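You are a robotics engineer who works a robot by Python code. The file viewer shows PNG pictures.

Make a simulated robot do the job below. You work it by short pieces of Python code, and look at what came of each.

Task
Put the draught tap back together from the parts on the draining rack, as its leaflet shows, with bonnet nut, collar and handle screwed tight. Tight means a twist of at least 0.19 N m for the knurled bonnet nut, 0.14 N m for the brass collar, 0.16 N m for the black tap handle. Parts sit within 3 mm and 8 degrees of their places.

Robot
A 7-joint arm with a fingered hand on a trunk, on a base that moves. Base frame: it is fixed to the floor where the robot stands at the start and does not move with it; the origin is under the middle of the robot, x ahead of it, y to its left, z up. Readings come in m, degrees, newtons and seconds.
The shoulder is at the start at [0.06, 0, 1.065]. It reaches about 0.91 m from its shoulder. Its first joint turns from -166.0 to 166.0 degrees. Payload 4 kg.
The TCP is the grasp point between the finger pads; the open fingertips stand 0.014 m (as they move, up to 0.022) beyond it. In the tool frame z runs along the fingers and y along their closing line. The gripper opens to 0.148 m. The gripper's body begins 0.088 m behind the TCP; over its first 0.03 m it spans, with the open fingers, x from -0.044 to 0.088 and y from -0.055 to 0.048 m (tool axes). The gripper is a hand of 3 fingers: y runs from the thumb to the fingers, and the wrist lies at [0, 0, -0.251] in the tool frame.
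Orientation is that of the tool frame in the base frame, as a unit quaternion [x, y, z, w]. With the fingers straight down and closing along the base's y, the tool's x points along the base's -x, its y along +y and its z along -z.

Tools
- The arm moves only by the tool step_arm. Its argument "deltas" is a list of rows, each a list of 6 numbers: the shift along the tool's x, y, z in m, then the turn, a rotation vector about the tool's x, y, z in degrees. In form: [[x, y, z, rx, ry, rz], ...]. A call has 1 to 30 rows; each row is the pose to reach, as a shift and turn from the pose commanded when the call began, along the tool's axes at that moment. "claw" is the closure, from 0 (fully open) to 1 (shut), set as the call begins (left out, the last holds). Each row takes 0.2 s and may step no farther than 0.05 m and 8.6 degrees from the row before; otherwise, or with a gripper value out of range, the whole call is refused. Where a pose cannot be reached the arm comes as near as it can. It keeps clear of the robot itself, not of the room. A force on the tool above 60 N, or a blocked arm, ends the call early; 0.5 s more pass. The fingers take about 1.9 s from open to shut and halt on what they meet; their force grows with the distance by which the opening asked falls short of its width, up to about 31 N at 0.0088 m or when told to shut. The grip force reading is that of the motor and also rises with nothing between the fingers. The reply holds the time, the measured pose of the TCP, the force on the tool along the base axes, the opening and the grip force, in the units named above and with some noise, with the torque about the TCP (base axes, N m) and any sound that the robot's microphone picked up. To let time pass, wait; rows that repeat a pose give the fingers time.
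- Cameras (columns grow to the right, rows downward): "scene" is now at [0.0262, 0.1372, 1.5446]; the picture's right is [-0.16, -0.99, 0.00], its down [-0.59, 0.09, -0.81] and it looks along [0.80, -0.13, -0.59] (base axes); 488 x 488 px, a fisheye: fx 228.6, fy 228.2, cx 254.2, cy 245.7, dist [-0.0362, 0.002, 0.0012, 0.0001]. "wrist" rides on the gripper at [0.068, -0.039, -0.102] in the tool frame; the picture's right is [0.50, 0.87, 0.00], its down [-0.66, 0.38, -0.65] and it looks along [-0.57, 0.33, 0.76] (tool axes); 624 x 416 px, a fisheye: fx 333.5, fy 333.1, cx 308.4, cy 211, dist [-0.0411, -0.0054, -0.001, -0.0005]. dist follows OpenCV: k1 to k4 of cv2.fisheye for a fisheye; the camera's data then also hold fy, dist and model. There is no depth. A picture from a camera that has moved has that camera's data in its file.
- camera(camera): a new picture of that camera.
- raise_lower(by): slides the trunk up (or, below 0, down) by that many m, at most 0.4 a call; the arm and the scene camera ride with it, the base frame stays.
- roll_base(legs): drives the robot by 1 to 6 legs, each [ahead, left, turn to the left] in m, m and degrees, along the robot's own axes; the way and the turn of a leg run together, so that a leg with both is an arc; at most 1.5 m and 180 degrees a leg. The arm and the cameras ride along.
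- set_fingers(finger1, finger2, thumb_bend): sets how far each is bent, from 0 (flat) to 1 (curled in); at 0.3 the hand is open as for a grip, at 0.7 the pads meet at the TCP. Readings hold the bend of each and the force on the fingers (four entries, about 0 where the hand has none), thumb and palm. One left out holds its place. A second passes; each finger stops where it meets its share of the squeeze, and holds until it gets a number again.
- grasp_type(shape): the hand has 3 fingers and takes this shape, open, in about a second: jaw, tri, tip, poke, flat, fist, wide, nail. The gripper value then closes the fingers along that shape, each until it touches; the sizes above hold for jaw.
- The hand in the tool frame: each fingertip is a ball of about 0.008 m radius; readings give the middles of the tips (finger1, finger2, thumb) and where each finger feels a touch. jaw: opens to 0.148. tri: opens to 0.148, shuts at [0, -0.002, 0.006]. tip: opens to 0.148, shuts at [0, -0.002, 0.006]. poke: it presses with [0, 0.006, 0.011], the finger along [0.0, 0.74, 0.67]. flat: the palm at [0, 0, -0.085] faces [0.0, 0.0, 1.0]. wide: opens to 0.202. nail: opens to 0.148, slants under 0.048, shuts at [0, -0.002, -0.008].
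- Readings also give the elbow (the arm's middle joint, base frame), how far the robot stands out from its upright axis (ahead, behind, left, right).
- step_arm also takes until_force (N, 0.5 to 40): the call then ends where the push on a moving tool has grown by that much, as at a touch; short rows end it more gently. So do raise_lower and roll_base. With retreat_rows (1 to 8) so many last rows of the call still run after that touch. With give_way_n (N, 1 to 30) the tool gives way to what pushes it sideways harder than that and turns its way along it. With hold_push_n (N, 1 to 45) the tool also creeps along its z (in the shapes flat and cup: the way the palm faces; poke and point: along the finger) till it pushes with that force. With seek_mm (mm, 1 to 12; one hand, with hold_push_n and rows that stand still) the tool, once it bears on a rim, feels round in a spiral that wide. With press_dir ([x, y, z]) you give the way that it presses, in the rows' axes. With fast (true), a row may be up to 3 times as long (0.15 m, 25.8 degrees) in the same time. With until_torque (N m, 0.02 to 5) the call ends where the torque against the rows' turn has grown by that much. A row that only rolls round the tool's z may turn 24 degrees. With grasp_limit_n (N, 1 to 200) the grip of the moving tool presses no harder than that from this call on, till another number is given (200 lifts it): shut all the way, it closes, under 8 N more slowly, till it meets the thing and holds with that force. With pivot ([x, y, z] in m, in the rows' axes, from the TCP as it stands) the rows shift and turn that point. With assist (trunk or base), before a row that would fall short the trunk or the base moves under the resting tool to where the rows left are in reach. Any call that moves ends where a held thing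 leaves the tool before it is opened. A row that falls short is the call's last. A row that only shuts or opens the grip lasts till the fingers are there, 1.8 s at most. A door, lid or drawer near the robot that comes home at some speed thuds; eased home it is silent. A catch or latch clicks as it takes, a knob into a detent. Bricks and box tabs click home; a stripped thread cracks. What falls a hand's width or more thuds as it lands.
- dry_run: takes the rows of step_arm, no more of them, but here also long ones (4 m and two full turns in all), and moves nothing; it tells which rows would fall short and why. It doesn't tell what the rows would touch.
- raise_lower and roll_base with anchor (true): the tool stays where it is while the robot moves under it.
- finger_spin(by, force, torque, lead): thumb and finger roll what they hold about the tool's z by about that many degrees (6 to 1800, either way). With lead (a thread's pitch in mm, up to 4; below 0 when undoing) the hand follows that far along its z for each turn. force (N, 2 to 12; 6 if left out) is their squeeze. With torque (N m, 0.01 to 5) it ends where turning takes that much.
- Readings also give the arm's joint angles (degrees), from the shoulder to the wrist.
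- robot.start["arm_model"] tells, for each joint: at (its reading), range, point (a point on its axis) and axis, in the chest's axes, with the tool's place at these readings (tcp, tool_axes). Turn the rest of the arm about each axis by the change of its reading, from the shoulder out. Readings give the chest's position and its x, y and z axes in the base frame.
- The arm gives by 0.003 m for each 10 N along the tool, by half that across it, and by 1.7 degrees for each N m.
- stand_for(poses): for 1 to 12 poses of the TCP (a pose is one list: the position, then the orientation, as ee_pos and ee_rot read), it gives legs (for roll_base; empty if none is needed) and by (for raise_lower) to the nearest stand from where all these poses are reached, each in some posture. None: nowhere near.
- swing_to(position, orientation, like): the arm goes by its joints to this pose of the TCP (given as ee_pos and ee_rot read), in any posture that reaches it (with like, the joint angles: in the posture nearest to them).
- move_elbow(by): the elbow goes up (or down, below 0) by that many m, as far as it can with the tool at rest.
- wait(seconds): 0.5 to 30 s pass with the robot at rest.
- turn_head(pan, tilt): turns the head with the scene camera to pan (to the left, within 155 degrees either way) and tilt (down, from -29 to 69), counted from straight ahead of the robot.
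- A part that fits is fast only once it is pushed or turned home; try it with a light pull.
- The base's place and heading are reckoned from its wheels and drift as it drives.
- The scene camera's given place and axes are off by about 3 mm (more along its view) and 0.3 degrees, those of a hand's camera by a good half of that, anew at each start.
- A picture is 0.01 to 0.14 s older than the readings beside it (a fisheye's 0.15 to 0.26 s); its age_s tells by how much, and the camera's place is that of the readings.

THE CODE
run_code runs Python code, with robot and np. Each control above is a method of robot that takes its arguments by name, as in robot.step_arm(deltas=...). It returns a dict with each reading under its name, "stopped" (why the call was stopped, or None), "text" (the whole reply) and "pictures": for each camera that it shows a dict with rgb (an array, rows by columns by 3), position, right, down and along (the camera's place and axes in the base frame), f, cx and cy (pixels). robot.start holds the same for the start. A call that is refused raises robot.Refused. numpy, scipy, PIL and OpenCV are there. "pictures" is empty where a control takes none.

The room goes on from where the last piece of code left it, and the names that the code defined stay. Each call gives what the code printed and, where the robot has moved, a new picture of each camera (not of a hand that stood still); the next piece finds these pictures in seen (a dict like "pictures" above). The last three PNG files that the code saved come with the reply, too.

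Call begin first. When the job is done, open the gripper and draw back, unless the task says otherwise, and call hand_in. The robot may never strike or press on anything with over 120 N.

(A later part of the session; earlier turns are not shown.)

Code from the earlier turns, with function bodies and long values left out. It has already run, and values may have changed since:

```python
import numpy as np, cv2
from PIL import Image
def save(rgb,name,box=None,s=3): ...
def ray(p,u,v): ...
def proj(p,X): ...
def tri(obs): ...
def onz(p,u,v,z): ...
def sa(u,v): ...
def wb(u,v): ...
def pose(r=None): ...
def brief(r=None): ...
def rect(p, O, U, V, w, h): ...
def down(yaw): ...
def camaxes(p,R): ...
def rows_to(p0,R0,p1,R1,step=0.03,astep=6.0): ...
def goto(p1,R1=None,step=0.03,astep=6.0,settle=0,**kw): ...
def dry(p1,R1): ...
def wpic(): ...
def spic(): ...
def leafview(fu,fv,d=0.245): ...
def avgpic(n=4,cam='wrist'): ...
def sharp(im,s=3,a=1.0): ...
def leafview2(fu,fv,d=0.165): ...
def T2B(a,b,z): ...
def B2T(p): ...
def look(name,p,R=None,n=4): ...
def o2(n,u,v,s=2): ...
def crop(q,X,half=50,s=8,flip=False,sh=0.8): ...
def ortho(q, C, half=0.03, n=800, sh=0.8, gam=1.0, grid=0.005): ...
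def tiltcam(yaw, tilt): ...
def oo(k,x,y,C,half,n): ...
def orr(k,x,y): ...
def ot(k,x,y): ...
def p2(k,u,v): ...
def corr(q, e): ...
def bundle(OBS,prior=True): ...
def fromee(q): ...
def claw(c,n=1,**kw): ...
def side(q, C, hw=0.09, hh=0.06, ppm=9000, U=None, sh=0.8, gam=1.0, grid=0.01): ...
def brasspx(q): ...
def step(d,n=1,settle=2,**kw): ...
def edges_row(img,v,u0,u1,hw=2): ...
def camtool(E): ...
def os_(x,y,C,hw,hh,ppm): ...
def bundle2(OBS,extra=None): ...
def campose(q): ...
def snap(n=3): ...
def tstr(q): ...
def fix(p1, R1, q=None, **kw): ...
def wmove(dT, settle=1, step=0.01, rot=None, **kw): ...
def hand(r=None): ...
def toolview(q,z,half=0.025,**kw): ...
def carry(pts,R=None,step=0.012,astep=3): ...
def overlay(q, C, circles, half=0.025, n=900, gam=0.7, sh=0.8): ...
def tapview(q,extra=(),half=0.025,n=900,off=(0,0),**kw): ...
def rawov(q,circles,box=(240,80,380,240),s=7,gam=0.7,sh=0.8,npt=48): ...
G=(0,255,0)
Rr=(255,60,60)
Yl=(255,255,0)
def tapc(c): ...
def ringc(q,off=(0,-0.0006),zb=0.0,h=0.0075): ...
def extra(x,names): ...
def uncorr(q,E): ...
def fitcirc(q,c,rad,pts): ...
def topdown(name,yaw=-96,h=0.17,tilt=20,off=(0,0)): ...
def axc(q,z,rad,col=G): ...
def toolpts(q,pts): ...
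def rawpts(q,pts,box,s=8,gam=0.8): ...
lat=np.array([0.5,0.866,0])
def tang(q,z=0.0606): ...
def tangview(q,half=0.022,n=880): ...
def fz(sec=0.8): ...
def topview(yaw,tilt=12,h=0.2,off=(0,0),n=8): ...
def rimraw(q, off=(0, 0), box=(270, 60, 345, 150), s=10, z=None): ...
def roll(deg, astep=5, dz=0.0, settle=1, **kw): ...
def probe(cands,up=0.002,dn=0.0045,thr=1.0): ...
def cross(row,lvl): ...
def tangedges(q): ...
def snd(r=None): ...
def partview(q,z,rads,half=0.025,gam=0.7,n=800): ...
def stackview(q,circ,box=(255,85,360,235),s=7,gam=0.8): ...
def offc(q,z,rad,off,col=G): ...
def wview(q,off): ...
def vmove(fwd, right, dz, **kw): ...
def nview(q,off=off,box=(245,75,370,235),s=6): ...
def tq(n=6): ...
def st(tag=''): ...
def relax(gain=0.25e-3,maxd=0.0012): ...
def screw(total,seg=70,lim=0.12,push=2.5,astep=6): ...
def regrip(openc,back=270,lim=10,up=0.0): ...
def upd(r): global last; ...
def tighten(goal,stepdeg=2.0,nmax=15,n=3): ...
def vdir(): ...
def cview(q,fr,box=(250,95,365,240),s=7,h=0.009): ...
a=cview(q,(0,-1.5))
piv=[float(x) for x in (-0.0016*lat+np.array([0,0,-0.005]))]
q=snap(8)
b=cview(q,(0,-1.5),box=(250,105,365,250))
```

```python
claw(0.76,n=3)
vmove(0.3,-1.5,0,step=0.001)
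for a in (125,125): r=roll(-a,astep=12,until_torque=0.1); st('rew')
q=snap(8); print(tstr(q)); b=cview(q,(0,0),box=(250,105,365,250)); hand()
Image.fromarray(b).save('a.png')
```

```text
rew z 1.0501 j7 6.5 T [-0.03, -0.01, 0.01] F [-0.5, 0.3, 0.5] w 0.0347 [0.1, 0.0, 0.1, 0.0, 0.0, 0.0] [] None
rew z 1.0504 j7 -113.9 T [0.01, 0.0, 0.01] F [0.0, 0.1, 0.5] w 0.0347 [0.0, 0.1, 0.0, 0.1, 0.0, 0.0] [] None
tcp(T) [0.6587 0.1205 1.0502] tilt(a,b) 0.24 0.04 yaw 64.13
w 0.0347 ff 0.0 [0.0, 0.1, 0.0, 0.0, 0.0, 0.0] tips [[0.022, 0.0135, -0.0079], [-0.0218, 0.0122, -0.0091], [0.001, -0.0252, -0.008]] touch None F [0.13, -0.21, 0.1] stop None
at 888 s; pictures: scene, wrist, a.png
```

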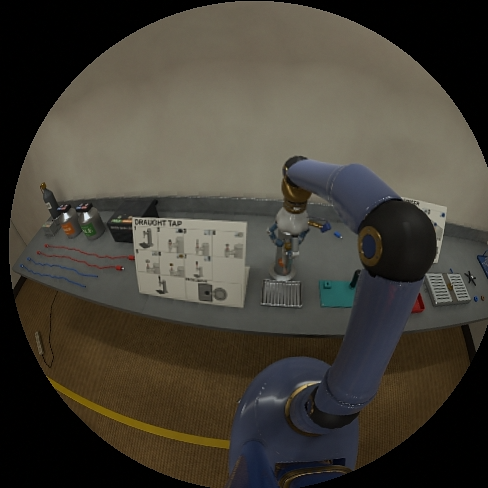

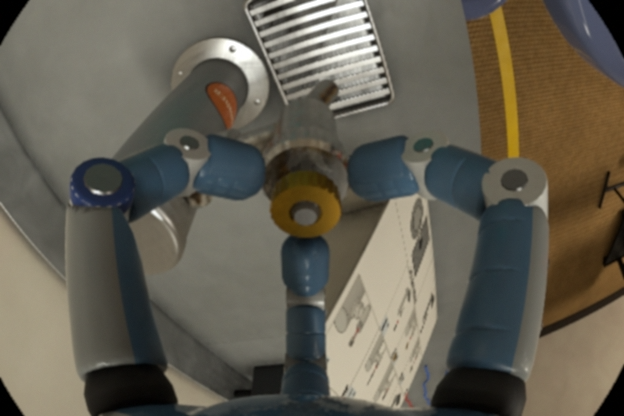

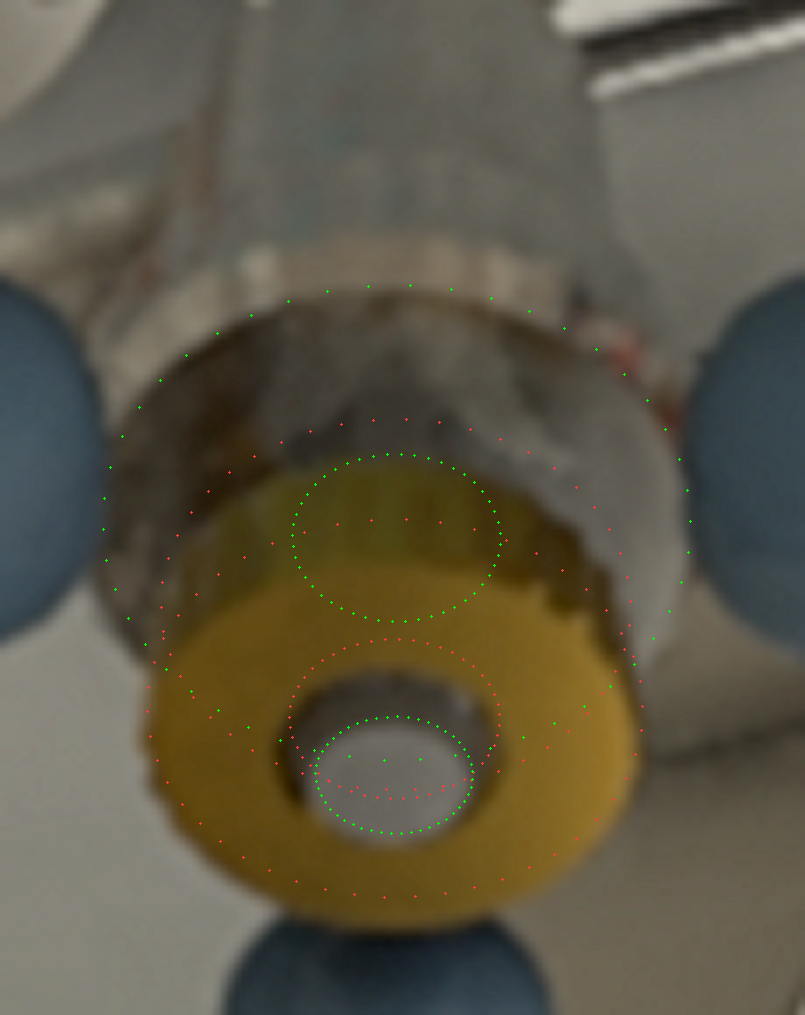

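```python
def screw2(total,seg=90,lim=0.09,pitch=0.0015,astep=7):
    done=0
    while done<total-1:
        f=fz(0.6); d=np.clip(f*0.25e-3,-0.0012,0.0012); d[2]=np.clip((f[2]-0.3)*0.25e-3,-0.001,0.001)
        if np.linalg.norm(f)>1.5: wmove(d,step=0.001)
        a=min(seg,total-done)
        r=roll(a,astep=astep,dz=pitch*a/360,until_torque=lim); done+=a; st('%d'%done)
        if r['stopped'] or r['ft_torque'][2]>0.13: return False
    return True
vmove(0,-0.2,0.8,step=0.001)
claw(1.0,n=4,grasp_limit_n=9); upd(robot.wait(seconds=1)); st('gripped'); hand()
ok=screw2(270)
if ok: ok=regrip(0.76,270,9)
if ok: ok=screw2(270)
print(tq()); hand()
q=snap(8); print(tstr(q)); Image.fromarray(cview(q,(0,0),box=(250,105,365,250))).save('a.png')
```

```text
gripped z 1.0513 j7 -113.6 T [0.0, 0.01, -0.01] F [0.8, -0.7, -0.1] w 0.0228 [4.4, 6.3, 0.0, 0.0, 6.3, 0.0] [] None
w 0.0228 ff 9.5 [4.4, 6.3, 0.0, 0.0, 6.3, 0.0] tips [[0.0143, 0.0077, -0.009], [-0.0171, 0.0093, -0.0089], [-0.0007, -0.0193, -0.0098]] touch [[0.0099, 0.0058, -0.0093], [-0.0122, 0.0045, -0.0085], [-0.0012, -0.0132, -0.0088]] F [-0.01, -0.28, -0.08] stop None
90 z 1.0507 j7 -26.7 T [-0.02, 0.01, 0.01] F [-0.1, 1.0, 0.1] w 0.0229 [5.5, 7.0, 0.1, 0.0, 7.0, 0.1] [] None
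180 z 1.0498 j7 59.8 T [-0.01, 0.01, 0.05] F [-0.2, -0.8, 0.6] w 0.0225 [7.1, 6.5, 0.0, 0.1, 5.0, 0.0] [] None
270 z 1.0498 j7 145.7 T [0.05, -0.02, -0.01] F [-0.3, 0.6, 0.2] w 0.0225 [7.2, 7.7, 0.0, 0.1, 4.0, 0.0] [] None
gripped z 1.0501 j7 -113.6 T [0.02, 0.0, 0.01] F [0.6, 0.4, -0.1] w 0.0225 [5.8, 5.9, 0.1, 0.0, 6.1, 0.1] [] None
90 z 1.0495 j7 -26.6 T [0.0, -0.07, 0.05] F [-0.3, -0.7, -1.3] w 0.023 [5.3, 5.7, 0.0, 0.0, 6.9, 0.1] [] None
180 z 1.0493 j7 60.3 T [0.0, 0.02, 0.02] F [-0.8, -1.4, 0.0] w 0.0229 [5.3, 6.0, 0.0, 0.0, 7.7, 0.0] [] None
270 z 1.0481 j7 145.8 T [-0.01, 0.05, 0.0] F [0.9, 0.3, 0.7] w 0.0223 [5.6, 5.8, 0.1, 0.0, 7.3, 0.0] [] None
(array([ 0.003, -0.002,  0.018]), array([ 0. , -0.1, -0.3]))
w 0.0223 ff 8.6 [5.7, 5.5, 0.0, 0.0, 7.1, 0.0] tips [[0.0177, 0.0079, -0.0092], [-0.0162, 0.0071, -0.0093], [-0.0004, -0.0191, -0.0085]] touch [[0.0122, 0.0051, -0.0089], [-0.011, 0.0037, -0.009], [0.001, -0.0147, -0.0091]] F [0.26, -0.08, -0.08] stop None
tcp(T) [0.6583 0.1208 1.0486] tilt(a,b) 0.04 -0.23 yaw 154.22
at 925 s; pictures: scene, wrist, a.png
```

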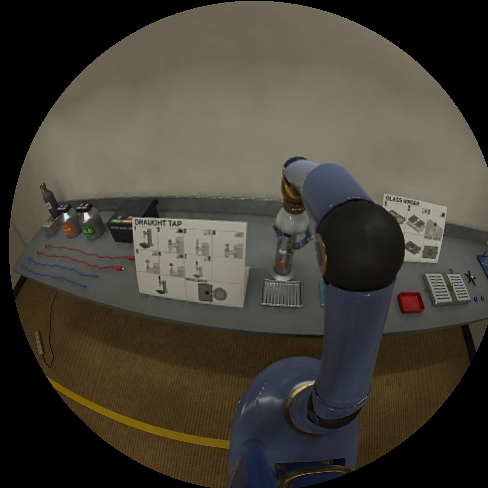

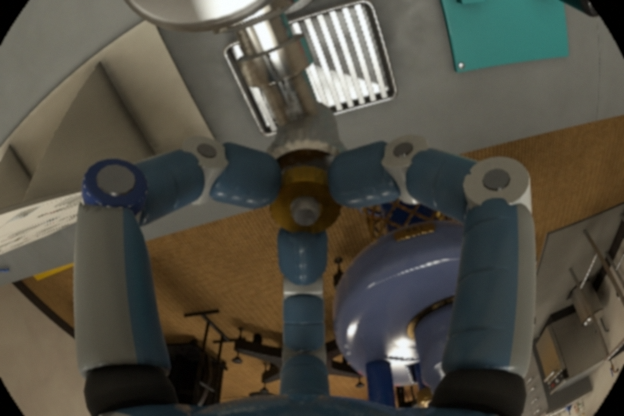

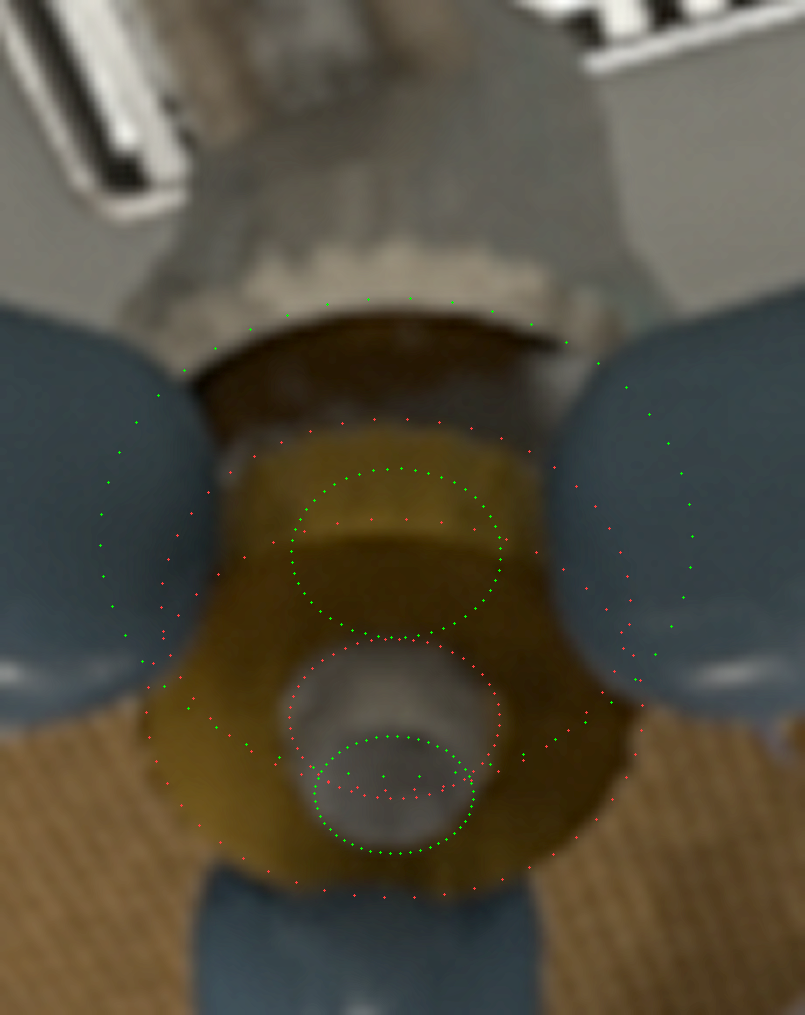

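```python
for i in range(2):
    ok=regrip(0.76,270,9,up=-0.0005)
    if ok: ok=screw2(270,pitch=0.0016)
    if not ok: break
print(tq()); hand()
q=snap(8); print(tstr(q)); Image.fromarray(cview(q,(0,0),box=(250,105,365,250))).save('a.png')
```

```text
gripped z 1.0488 j7 -113.4 T [0.0, 0.0, 0.01] F [-0.6, -1.0, -0.4] w 0.0228 [6.4, 6.5, 0.0, 0.0, 4.9, 0.0] [] None
90 z 1.0475 j7 -26.3 T [0.0, 0.02, 0.04] F [0.3, -0.3, 0.1] w 0.0227 [5.9, 6.1, 0.1, 0.0, 5.2, 0.1] [] None
180 z 1.0467 j7 60.4 T [-0.01, 0.05, -0.01] F [-0.1, -0.2, 0.5] w 0.0227 [6.3, 6.4, 0.0, 0.0, 4.6, 0.0] [] None
270 z 1.0468 j7 145.8 T [-0.03, -0.03, 0.03] F [0.8, -0.3, -0.6] w 0.0228 [7.0, 6.4, 0.0, 0.0, 5.3, 0.0] [] None
gripped z 1.0456 j7 -113.3 T [-0.01, 0.0, -0.02] F [0.1, 0.7, 0.6] w 0.0214 [6.6, 7.4, 0.0, 0.0, 6.7, 0.1] [] None
90 z 1.0458 j7 -26.4 T [-0.02, 0.04, 0.03] F [0.0, 1.2, 0.1] w 0.0212 [6.0, 7.2, 0.0, 0.0, 6.2, 0.0] [] None
180 z 1.0456 j7 59.5 T [-0.02, -0.01, -0.01] F [0.2, -0.5, -0.8] w 0.0216 [5.8, 7.9, 0.1, 0.0, 7.1, 0.1] [] None
270 z 1.0454 j7 145.6 T [-0.04, -0.02, 0.01] F [-0.3, -0.1, 0.6] w 0.0216 [6.5, 7.4, 0.0, 0.0, 6.7, 0.0] [] None
(array([-0.017,  0.005,  0.017]), array([-0.7, -0.8, -0.2]))
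w 0.0216 ff 8.8 [6.0, 8.0, 0.1, 0.0, 7.2, 0.0] tips [[0.0148, 0.0063, -0.0084], [-0.016, 0.0082, -0.0083], [-0.0001, -0.0202, -0.0088]] touch [[0.0103, 0.0045, -0.0076], [-0.0128, 0.0056, -0.0077], [-0.001, -0.0142, -0.0094]] F [0.07, -1.35, 0.06] stop None
tcp(T) [0.6579 0.1212 1.0451] tilt(a,b) -0.07 0.10 yaw 154.14
at 970 s; pictures: scene, wrist, a.png
```

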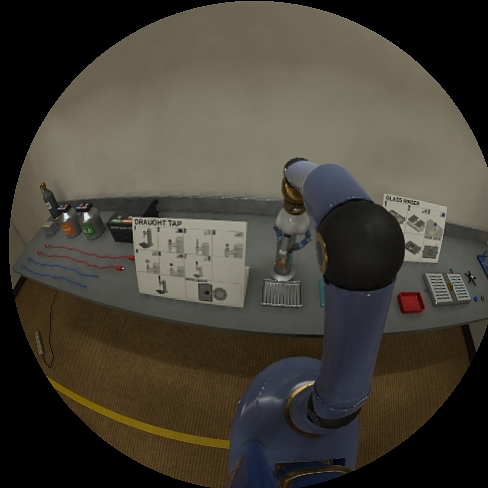

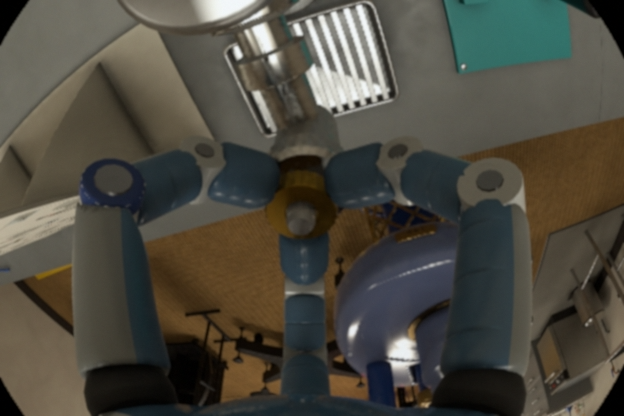

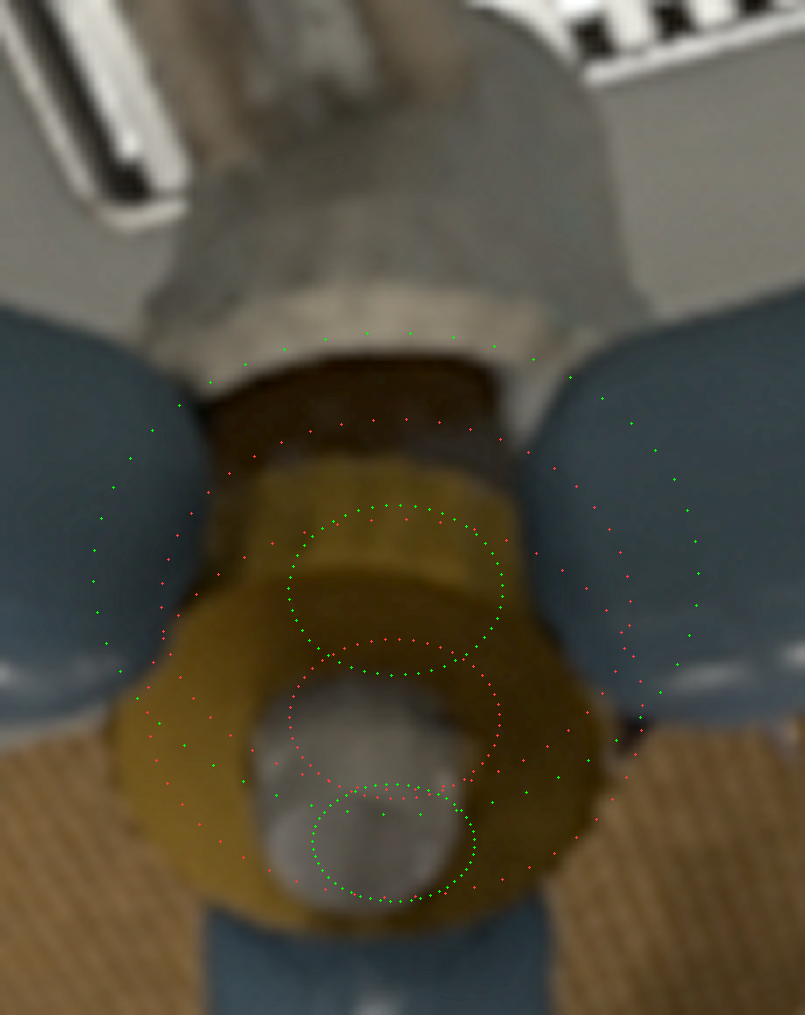

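```python
import inspect
st('now')
```

```text
now z 1.0451 j7 145.4 T [-0.03, -0.02, 0.03] F [0.6, -0.7, -0.2] w 0.0216 [5.9, 7.9, 0.0, 0.0, 7.2, 0.1] [] None
at 970 s; pictures: none, as the robot has not moved
```

```python
claw(0.76,n=3); st('open')
wmove([0,0,0.0015],step=0.002)
for a in (135,135):
    r=roll(-a,astep=12,until_torque=0.1); st('rew')
    if r['stopped']: break
q=snap(3); print(tstr(q))
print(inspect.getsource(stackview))
im=cview(q,(0,0))
print(type(im))
Image.fromarray(im).save('a.png') if isinstance(im,np.ndarray) else None
```

```text
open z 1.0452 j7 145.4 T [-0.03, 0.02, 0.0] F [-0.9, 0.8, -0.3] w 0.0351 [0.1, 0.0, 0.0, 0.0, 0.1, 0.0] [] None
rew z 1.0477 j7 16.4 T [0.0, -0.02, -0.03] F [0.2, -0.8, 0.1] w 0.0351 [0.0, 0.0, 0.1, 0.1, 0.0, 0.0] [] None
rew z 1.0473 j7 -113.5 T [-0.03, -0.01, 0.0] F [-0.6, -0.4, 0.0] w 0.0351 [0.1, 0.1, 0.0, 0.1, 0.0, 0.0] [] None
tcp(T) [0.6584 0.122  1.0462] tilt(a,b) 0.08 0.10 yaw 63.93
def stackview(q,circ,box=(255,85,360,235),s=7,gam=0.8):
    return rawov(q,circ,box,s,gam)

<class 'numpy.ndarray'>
at 978 s; pictures: scene, wrist, a.png
```

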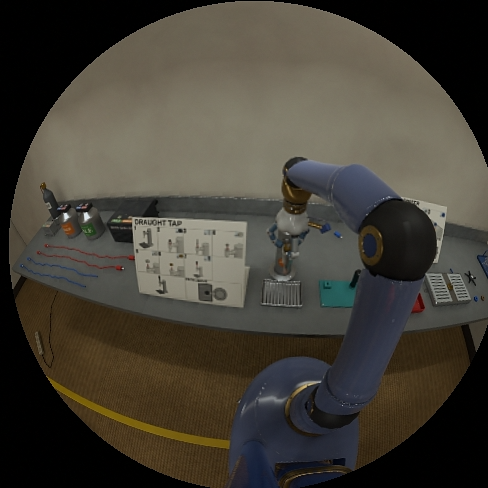

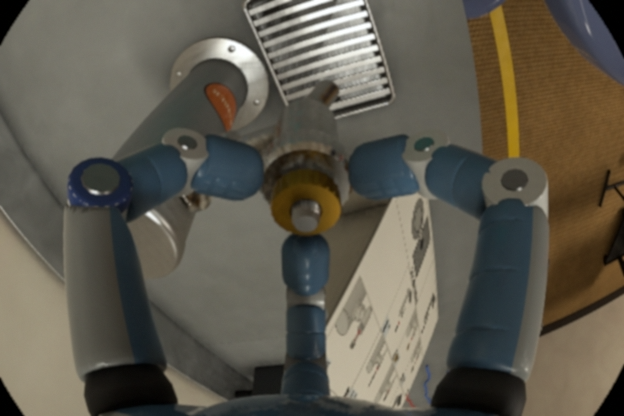

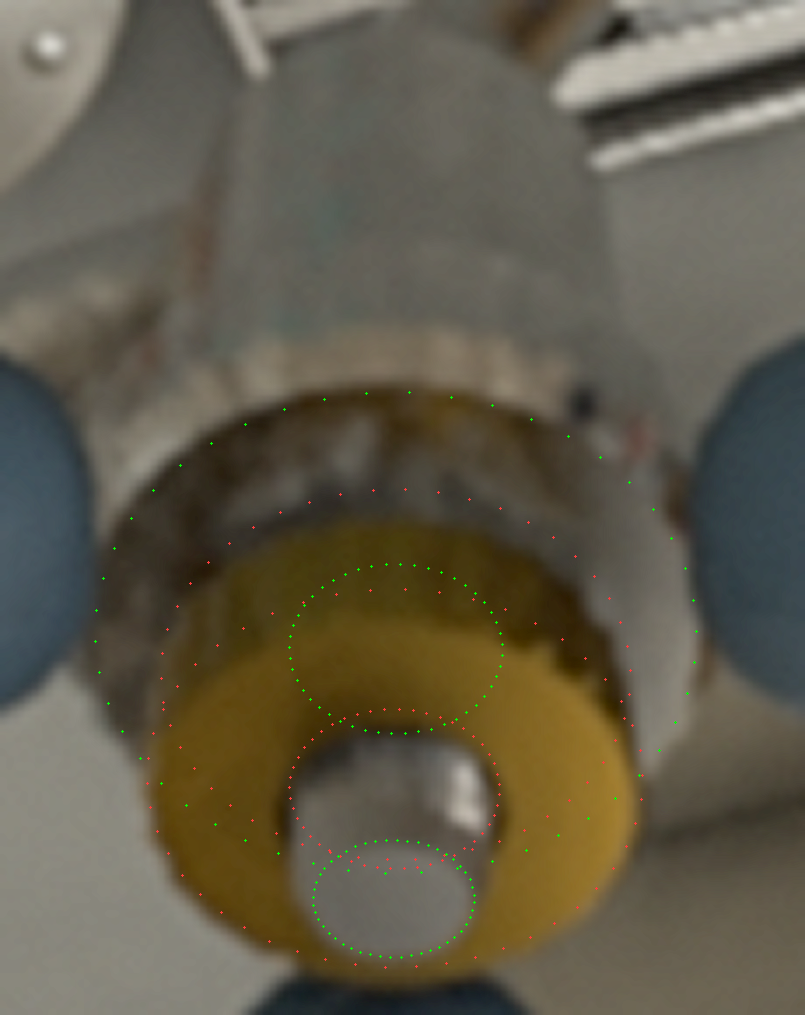

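```python
claw(1.0,n=4,grasp_limit_n=9); upd(robot.wait(seconds=1.0)); st('gripped')
ok=screw2(270); print(ok)
q=snap(3); print(tstr(q))
Image.fromarray(cview(q,(0,0))).save('a.png')
```

```text
gripped z 1.047 j7 -113.3 T [-0.02, -0.03, 0.03] F [1.2, -0.6, 0.4] w 0.0222 [6.9, 6.3, 0.1, 0.0, 5.9, 0.0] [] None
90 z 1.0466 j7 -26.0 T [-0.02, 0.01, 0.03] F [0.0, -0.3, -0.6] w 0.0223 [7.0, 6.4, 0.0, 0.0, 6.8, 0.0] [] None
180 z 1.0449 j7 59.5 T [0.01, -0.01, 0.0] F [-0.6, -1.2, -0.7] w 0.0222 [6.4, 6.2, 0.0, 0.1, 6.7, 0.0] [] None
270 z 1.0451 j7 146.0 T [-0.01, -0.05, 0.04] F [0.3, -1.5, -0.3] w 0.0222 [7.5, 5.7, 0.0, 0.0, 7.0, 0.0] [] None
True
tcp(T) [0.6586 0.1209 1.0464] tilt(a,b) 0.00 -0.16 yaw 153.97
at 992 s; pictures: scene, wrist, a.png
```

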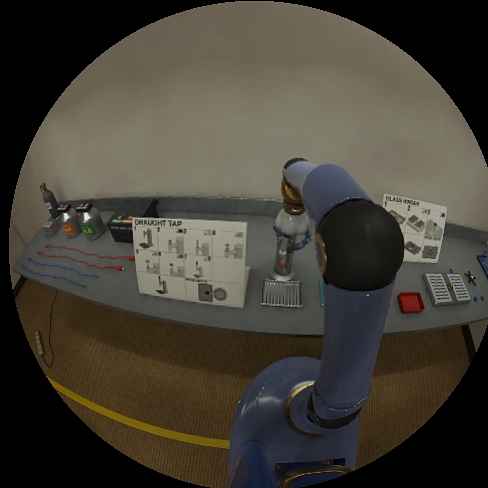

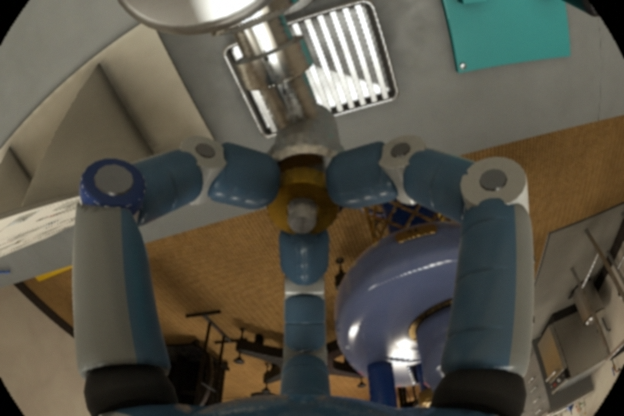

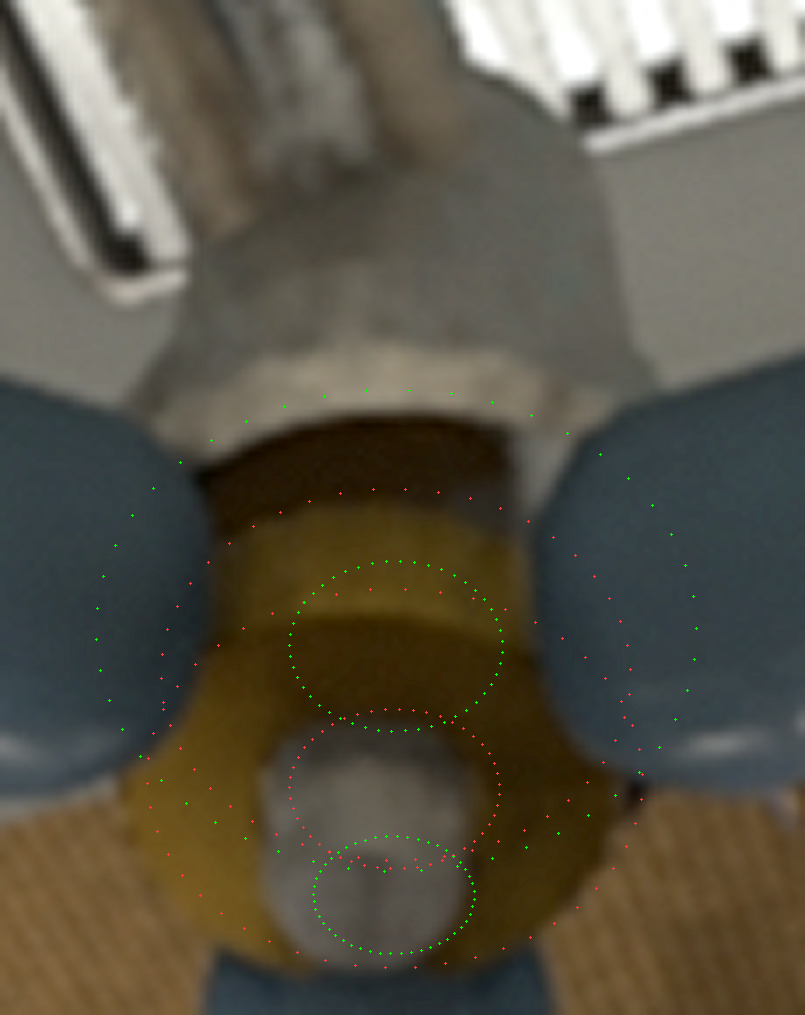

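```python
def rewind(openc,up=0.0,back=270):
    claw(openc,n=3)
    if up: wmove([0,0,up],step=0.002)
    for a in (back/2,back/2):
        r=roll(-a,astep=12,until_torque=0.1)
        if r['stopped']: st('rewind'); return False
    return True
rewind(0.76,0.0)
q=snap(3); print(tstr(q))
Image.fromarray(cview(q,(0,0))).save('a.png')
claw(1.0,n=4,grasp_limit_n=9); upd(robot.wait(seconds=1.0)); st('gripped')
ok=screw2(270); print(ok)
q=snap(3); print(tstr(q))
Image.fromarray(cview(q,(0,0))).save('b.png')
```

```text
tcp(T) [0.6589 0.1216 1.0453] tilt(a,b) -0.16 0.06 yaw 64.02
gripped z 1.0447 j7 -113.2 T [0.02, -0.01, 0.02] F [-0.2, 0.0, -0.1] w 0.0222 [4.1, 5.6, 0.0, 0.0, 4.7, 0.0] [] None
90 z 1.0449 j7 -26.3 T [0.01, -0.02, 0.04] F [-1.1, -0.4, -0.2] w 0.0221 [4.9, 7.2, 0.0, 0.1, 6.7, 0.0] [] None
180 z 1.0442 j7 60.2 T [0.01, -0.04, 0.07] F [0.2, -0.5, 0.2] w 0.0225 [5.2, 7.1, 0.0, 0.1, 6.1, 0.0] [] None
270 z 1.0443 j7 107.5 T [-0.03, -0.01, 0.15] F [1.1, -1.7, 0.6] w 0.0223 [8.9, 7.6, 0.0, 0.1, 4.6, 0.1] [] stopped in row 8: the torque grew by the amount asked; the commanded pose is now the measured one
False
tcp(T) [0.6586 0.122  1.0454] tilt(a,b) -0.12 0.09 yaw -166.16
at 1012 s; pictures: scene, wrist, a.png, b.png
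```

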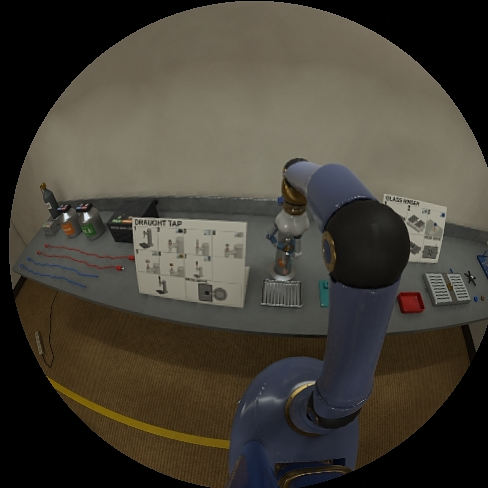

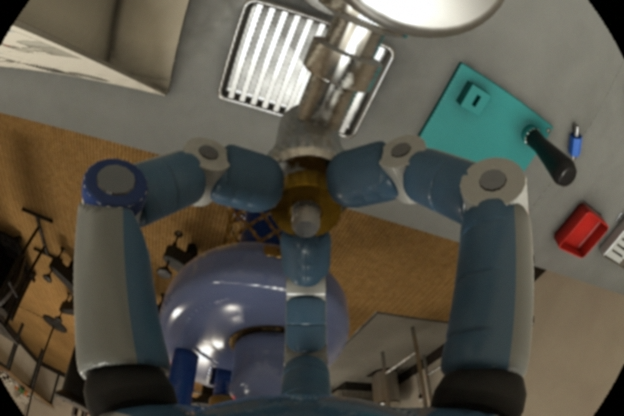

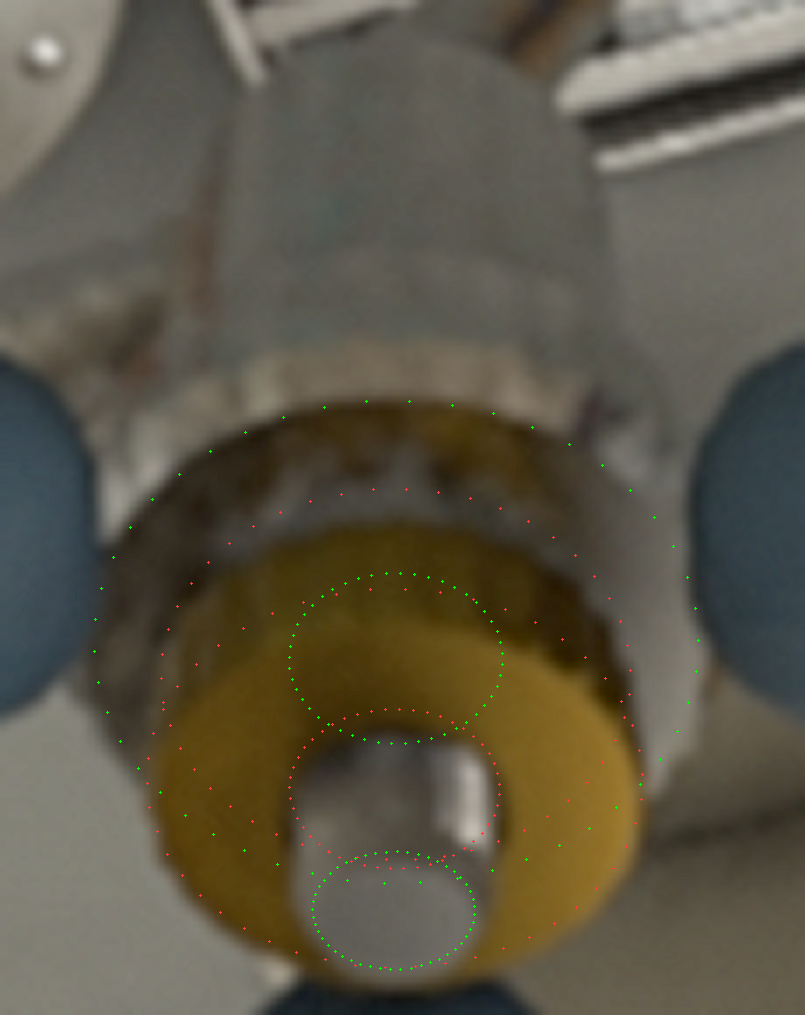

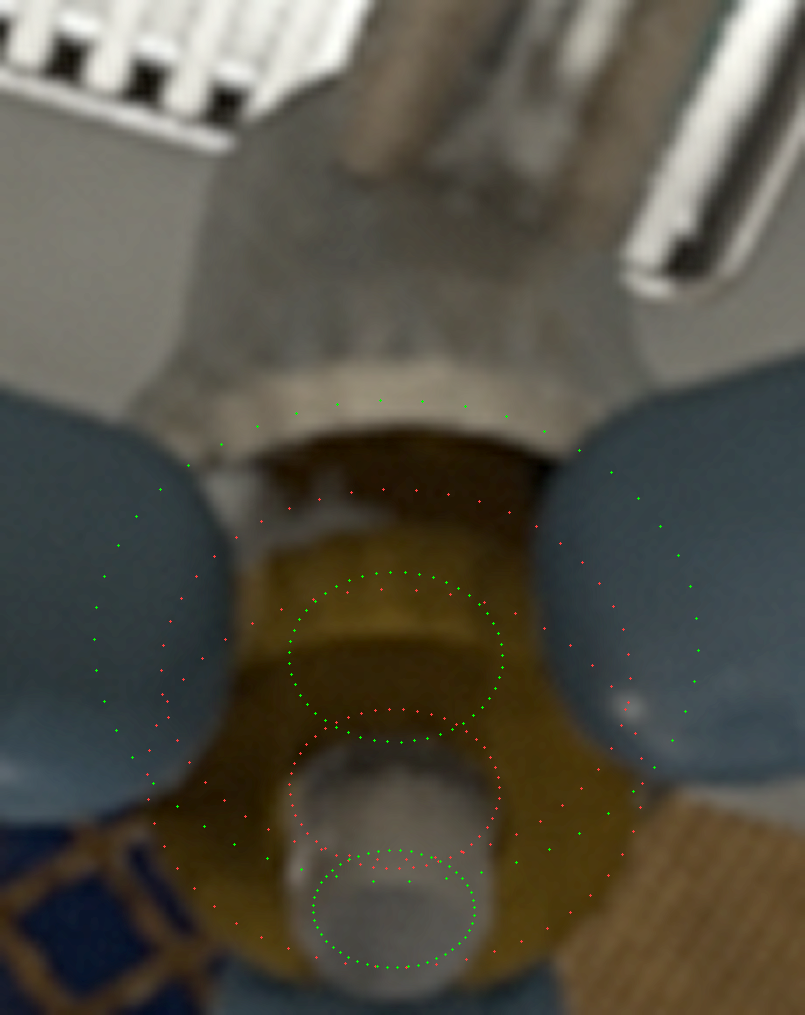

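```python
print('held',tq(6))
rewind(0.76,0.0008,back=120)
print('free',tq(8))
q=snap(3); print(tstr(q))
Image.fromarray(cview(q,(0,0))).save('a.png')
claw(1.0,n=4,grasp_limit_n=18); upd(robot.wait(seconds=1.0)); st('gripped')
print(relax()); print('gripped',tq(6))
```

```text
held (array([ 0.013, -0.022,  0.065]), array([ 0. , -1.2,  0.1]))
free (array([-0.001, -0.001, -0.006]), array([ 0.3, -0.1,  0.1]))
tcp(T) [0.6586 0.1209 1.0449] tilt(a,b) -0.32 0.16 yaw -46.82
gripped z 1.0444 j7 -7.1 T [-0.04, 0.0, -0.01] F [0.1, 0.0, 0.7] w 0.0225 [13.6, 13.7, 0.0, 0.1, 12.3, 0.0] [] None
[-0.47 -0.67  0.09]
gripped (array([-0.008,  0.002,  0.   ]), array([-0.4, -0. , -0.1]))
at 1028 s; pictures: scene, wrist, a.png
```

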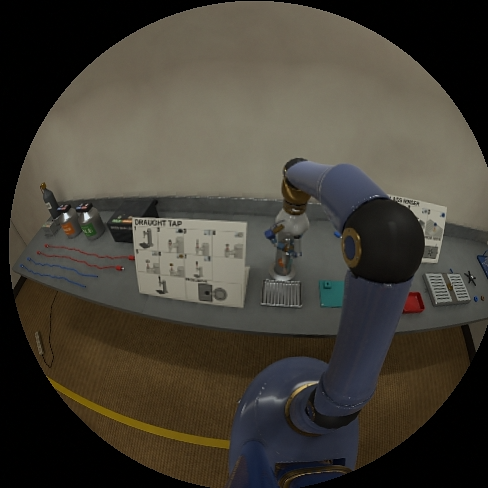

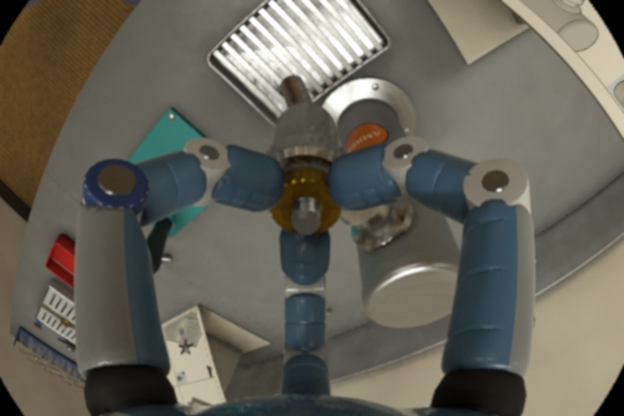

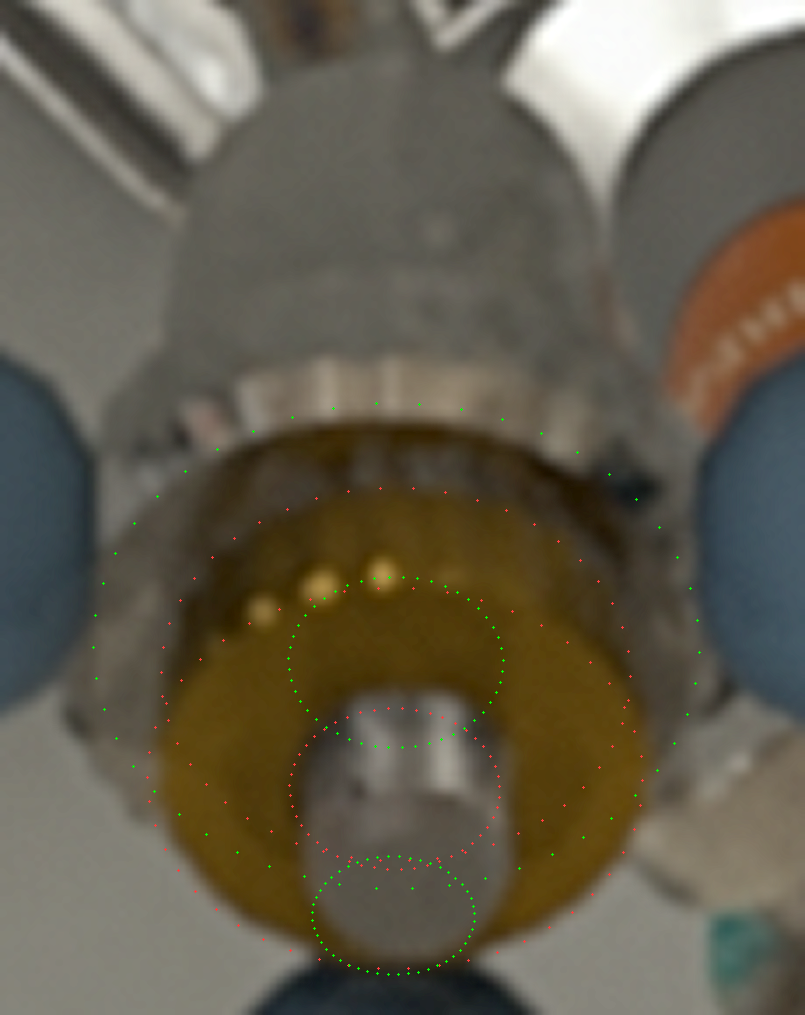

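```python
ok=tighten(0.205,2.0,15); print(ok); print(tq(8)); st('end')
```

```text
2.0 0.03 [-0.04 -0.01  0.02] [-0.3 -0.5 -0.2] [15.2, 14.8, 0.0, 0.0, 11.9, 0.0] 0.0225
4.0 0.02 [-0.037  0.023  0.043] [-0.3 -1.2  0.7] [16.1, 14.1, 0.0, 0.1, 11.3, 0.1] 0.0217
6.0 0.05 [-0.007  0.003  0.06 ] [-0.1 -0.8 -0.2] [14.1, 13.5, 0.0, 0.1, 12.7, 0.1] 0.0219
8.0 0.09 [0.013 0.02  0.027] [-0.2 -1.1  0.3] [13.9, 12.6, 0.1, 0.1, 13.7, 0.0] 0.0219
10.0 0.12 [-0.007  0.007  0.087] [ 0.  -1.3 -0.4] [14.3, 11.6, 0.0, 0.1, 14.6, 0.0] 0.022
12.0 0.11 [-0.003  0.007  0.123] [ 0.  -2.5 -0. ] [14.9, 11.2, 0.1, 0.0, 14.8, 0.0] 0.022
14.0 0.13 [-0.01   0.01   0.137] [-0.6 -2.5  0.3] [14.4, 11.0, 0.0, 0.0, 15.9, 0.0] 0.022
16.0 0.17 [-0.007 -0.02   0.133] [-0.4 -2.3 -0.2] [14.7, 11.2, 0.0, 0.0, 15.9, 0.1] 0.022
18.0 0.15 [-0.01  -0.027  0.167] [-0.3 -3.3 -1. ] [15.4, 11.4, 0.0, 0.0, 15.9, 0.1] 0.0219
20.0 0.17 [-0.013 -0.007  0.167] [-0.4 -2.9 -0.5] [15.7, 11.9, 0.0, 0.0, 15.7, 0.1] 0.0219
22.0 0.23 [-0.023 -0.013  0.177] [ 0.2 -2.8 -2.5] [15.3, 11.7, 0.1, 0.1, 16.0, 0.0] 0.0219
24.0 0.17 [-0.013 -0.003  0.193] [ 0.2 -2.8 -0.7] [15.0, 11.3, 0.0, 0.0, 16.3, 0.0] 0.0214
26.0 0.22 [-0.003  0.01   0.19 ] [-0.  -2.8 -0.9] [16.8, 10.3, 0.1, 0.1, 17.2, 0.0] 0.022
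28.0 0.2 [-0.027  0.02   0.19 ] [ 0.2 -3.2 -0.1] [17.2, 10.4, 0.0, 0.0, 17.5, 0.0] 0.022
30.0 0.21 [-0.013 -0.01   0.21 ] [-0.2 -4.3 -0.2] [17.2, 9.8, 0.1, 0.1, 17.9, 0.0] 0.0221
True
(array([-0.014, -0.016,  0.212]), array([ 0.7, -3.6,  0. ]))
end z 1.0447 j7 21.0 T [0.01, -0.01, 0.21] F [2.1, -2.9, -0.7] w 0.0221 [17.2, 10.0, 0.1, 0.0, 17.9, 0.0] [] None
at 1056 s; pictures: scene, wrist
```

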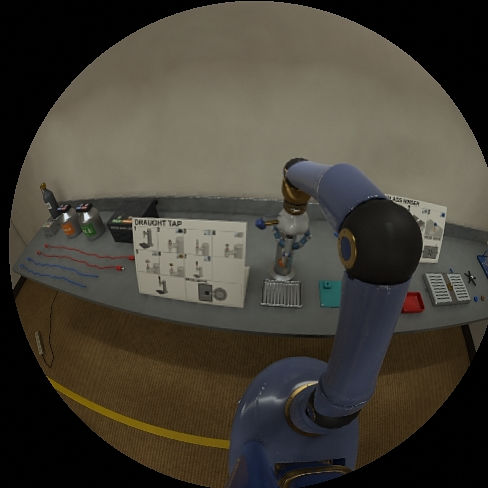

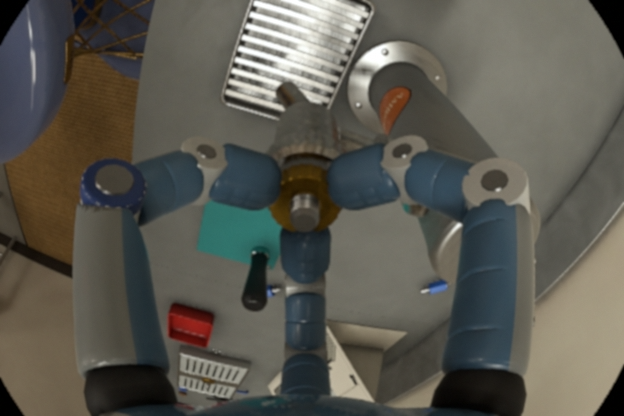

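```python
claw(0.74,n=4); st('open')
wmove([0,0,0.012],step=0.004)
qs=[]
q=snap(3); print(tstr(q)); qs.append(q)
for a in (90,-180,-45):
    r=roll(a,astep=12,until_torque=0.1); st('roll')
    q=snap(3); print(tstr(q)); qs.append(q)
def circ(c,rad,n=36):
    t=np.linspace(0,2*np.pi,n,endpoint=False); return c+np.c_[rad*np.cos(t),rad*np.sin(t),0*t]
ims=[]
for q in qs:
    ims.append(np.array(Image.fromarray(q['rgb'].astype(np.uint8)).crop((255,85,360,220)).resize((105*5,135*5),Image.BICUBIC)))
Image.fromarray(np.vstack([np.hstack(ims[:2]),np.hstack(ims[2:])])).save('a.png')
```

```text
open z 1.0457 j7 21.7 T [-0.01, -0.02, 0.03] F [0.2, 0.6, -1.0] w 0.0383 [0.0, 0.1, 0.1, 0.1, 0.0, 0.0] [] None
tcp(T) [0.6592 0.1207 1.059 ] tilt(a,b) 0.01 0.28 yaw -76.57
roll z 1.0577 j7 108.7 T [-0.01, -0.03, -0.03] F [-0.1, 0.2, 0.1] w 0.0383 [0.0, 0.1, 0.1, 0.0, 0.0, 0.0] [] None
tcp(T) [0.6595 0.1207 1.0574] tilt(a,b) 0.15 0.37 yaw -166.58
roll z 1.0581 j7 -64.8 T [-0.02, 0.0, 0.01] F [-1.0, -1.0, -0.1] w 0.0383 [0.1, 0.0, 0.0, 0.0, 0.0, 0.1] [] None
tcp(T) [0.6596 0.1215 1.0574] tilt(a,b) 0.04 0.12 yaw 13.30
roll z 1.056 j7 -108.1 T [0.0, -0.02, -0.01] F [0.9, 0.1, -0.3] w 0.0383 [0.0, 0.0, 0.0, 0.0, 0.0, 0.1] [] None
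tcp(T) [0.6587 0.1215 1.0578] tilt(a,b) -0.11 0.15 yaw 58.41
at 1068 s; pictures: scene, wrist, a.png
```

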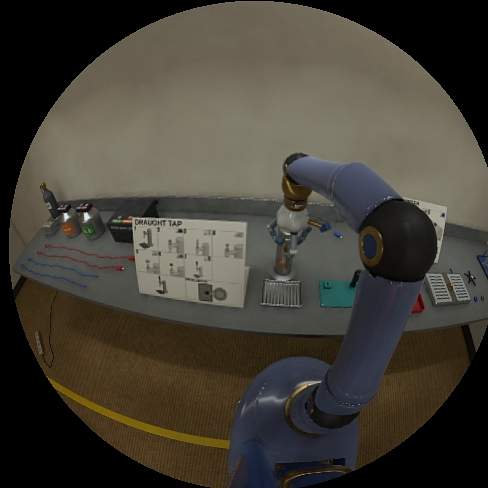

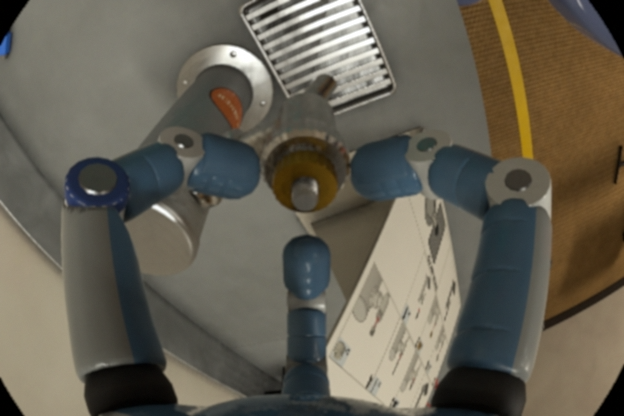

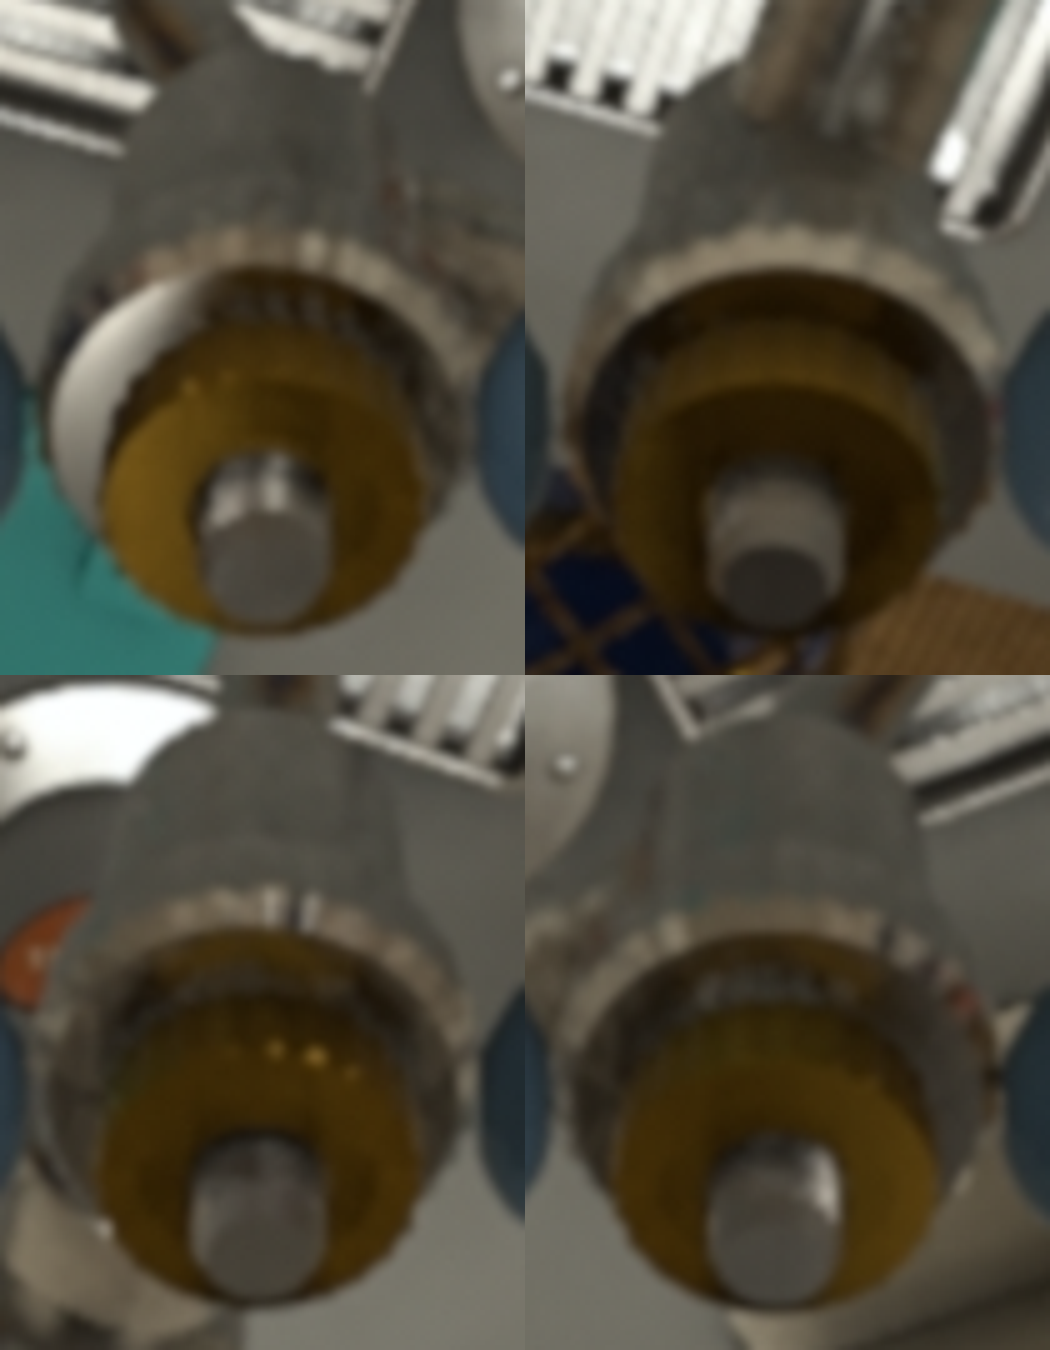

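```python
def px(x,y,s=5,o=(255,85)): return (o[0]+(x+.5)/s-.5,o[1]+(y+.5)/s-.5)
obs=[(qs[0],)+px(266,570),(qs[1],)+px(250,588),(qs[2],)+px(258,575),(qs[3],)+px(251,580)]
X,res=tri(obs); print('stem top',np.round(B2T(X),4),res)
STEM=X.copy()
ims=[]
for q in qs:
    c=lambda z: np.array([STEM[0],STEM[1],z])
    ims.append(rawov(q,[(STEM,0.004,G),(c(1.054),0.013,Rr),(c(1.045),0.013,Rr),(c(1.043),0.0165,Yl)],box=(255,85,360,220),s=5))
Image.fromarray(np.vstack([np.hstack(ims[:2]),np.hstack(ims[2:])])).save('a.png')
wmove([0,0,0.06],step=0.015)
r=roll(125,astep=12); st('')
print(tstr(snap(1)))
```

```text
stem top [0.6592 0.1212 1.063 ] [0.6, 0.18, 0.43, 0.16]
 z 1.1168 j7 13.4 T [0.01, 0.03, -0.03] F [-0.3, -0.1, -0.2] w 0.0383 [0.1, 0.0, 0.0, 0.0, 0.0, 0.0] [] None
tcp(T) [0.6595 0.1207 1.118 ] tilt(a,b) -0.30 0.26 yaw -66.78
at 1072 s; pictures: scene, wrist, a.png
```

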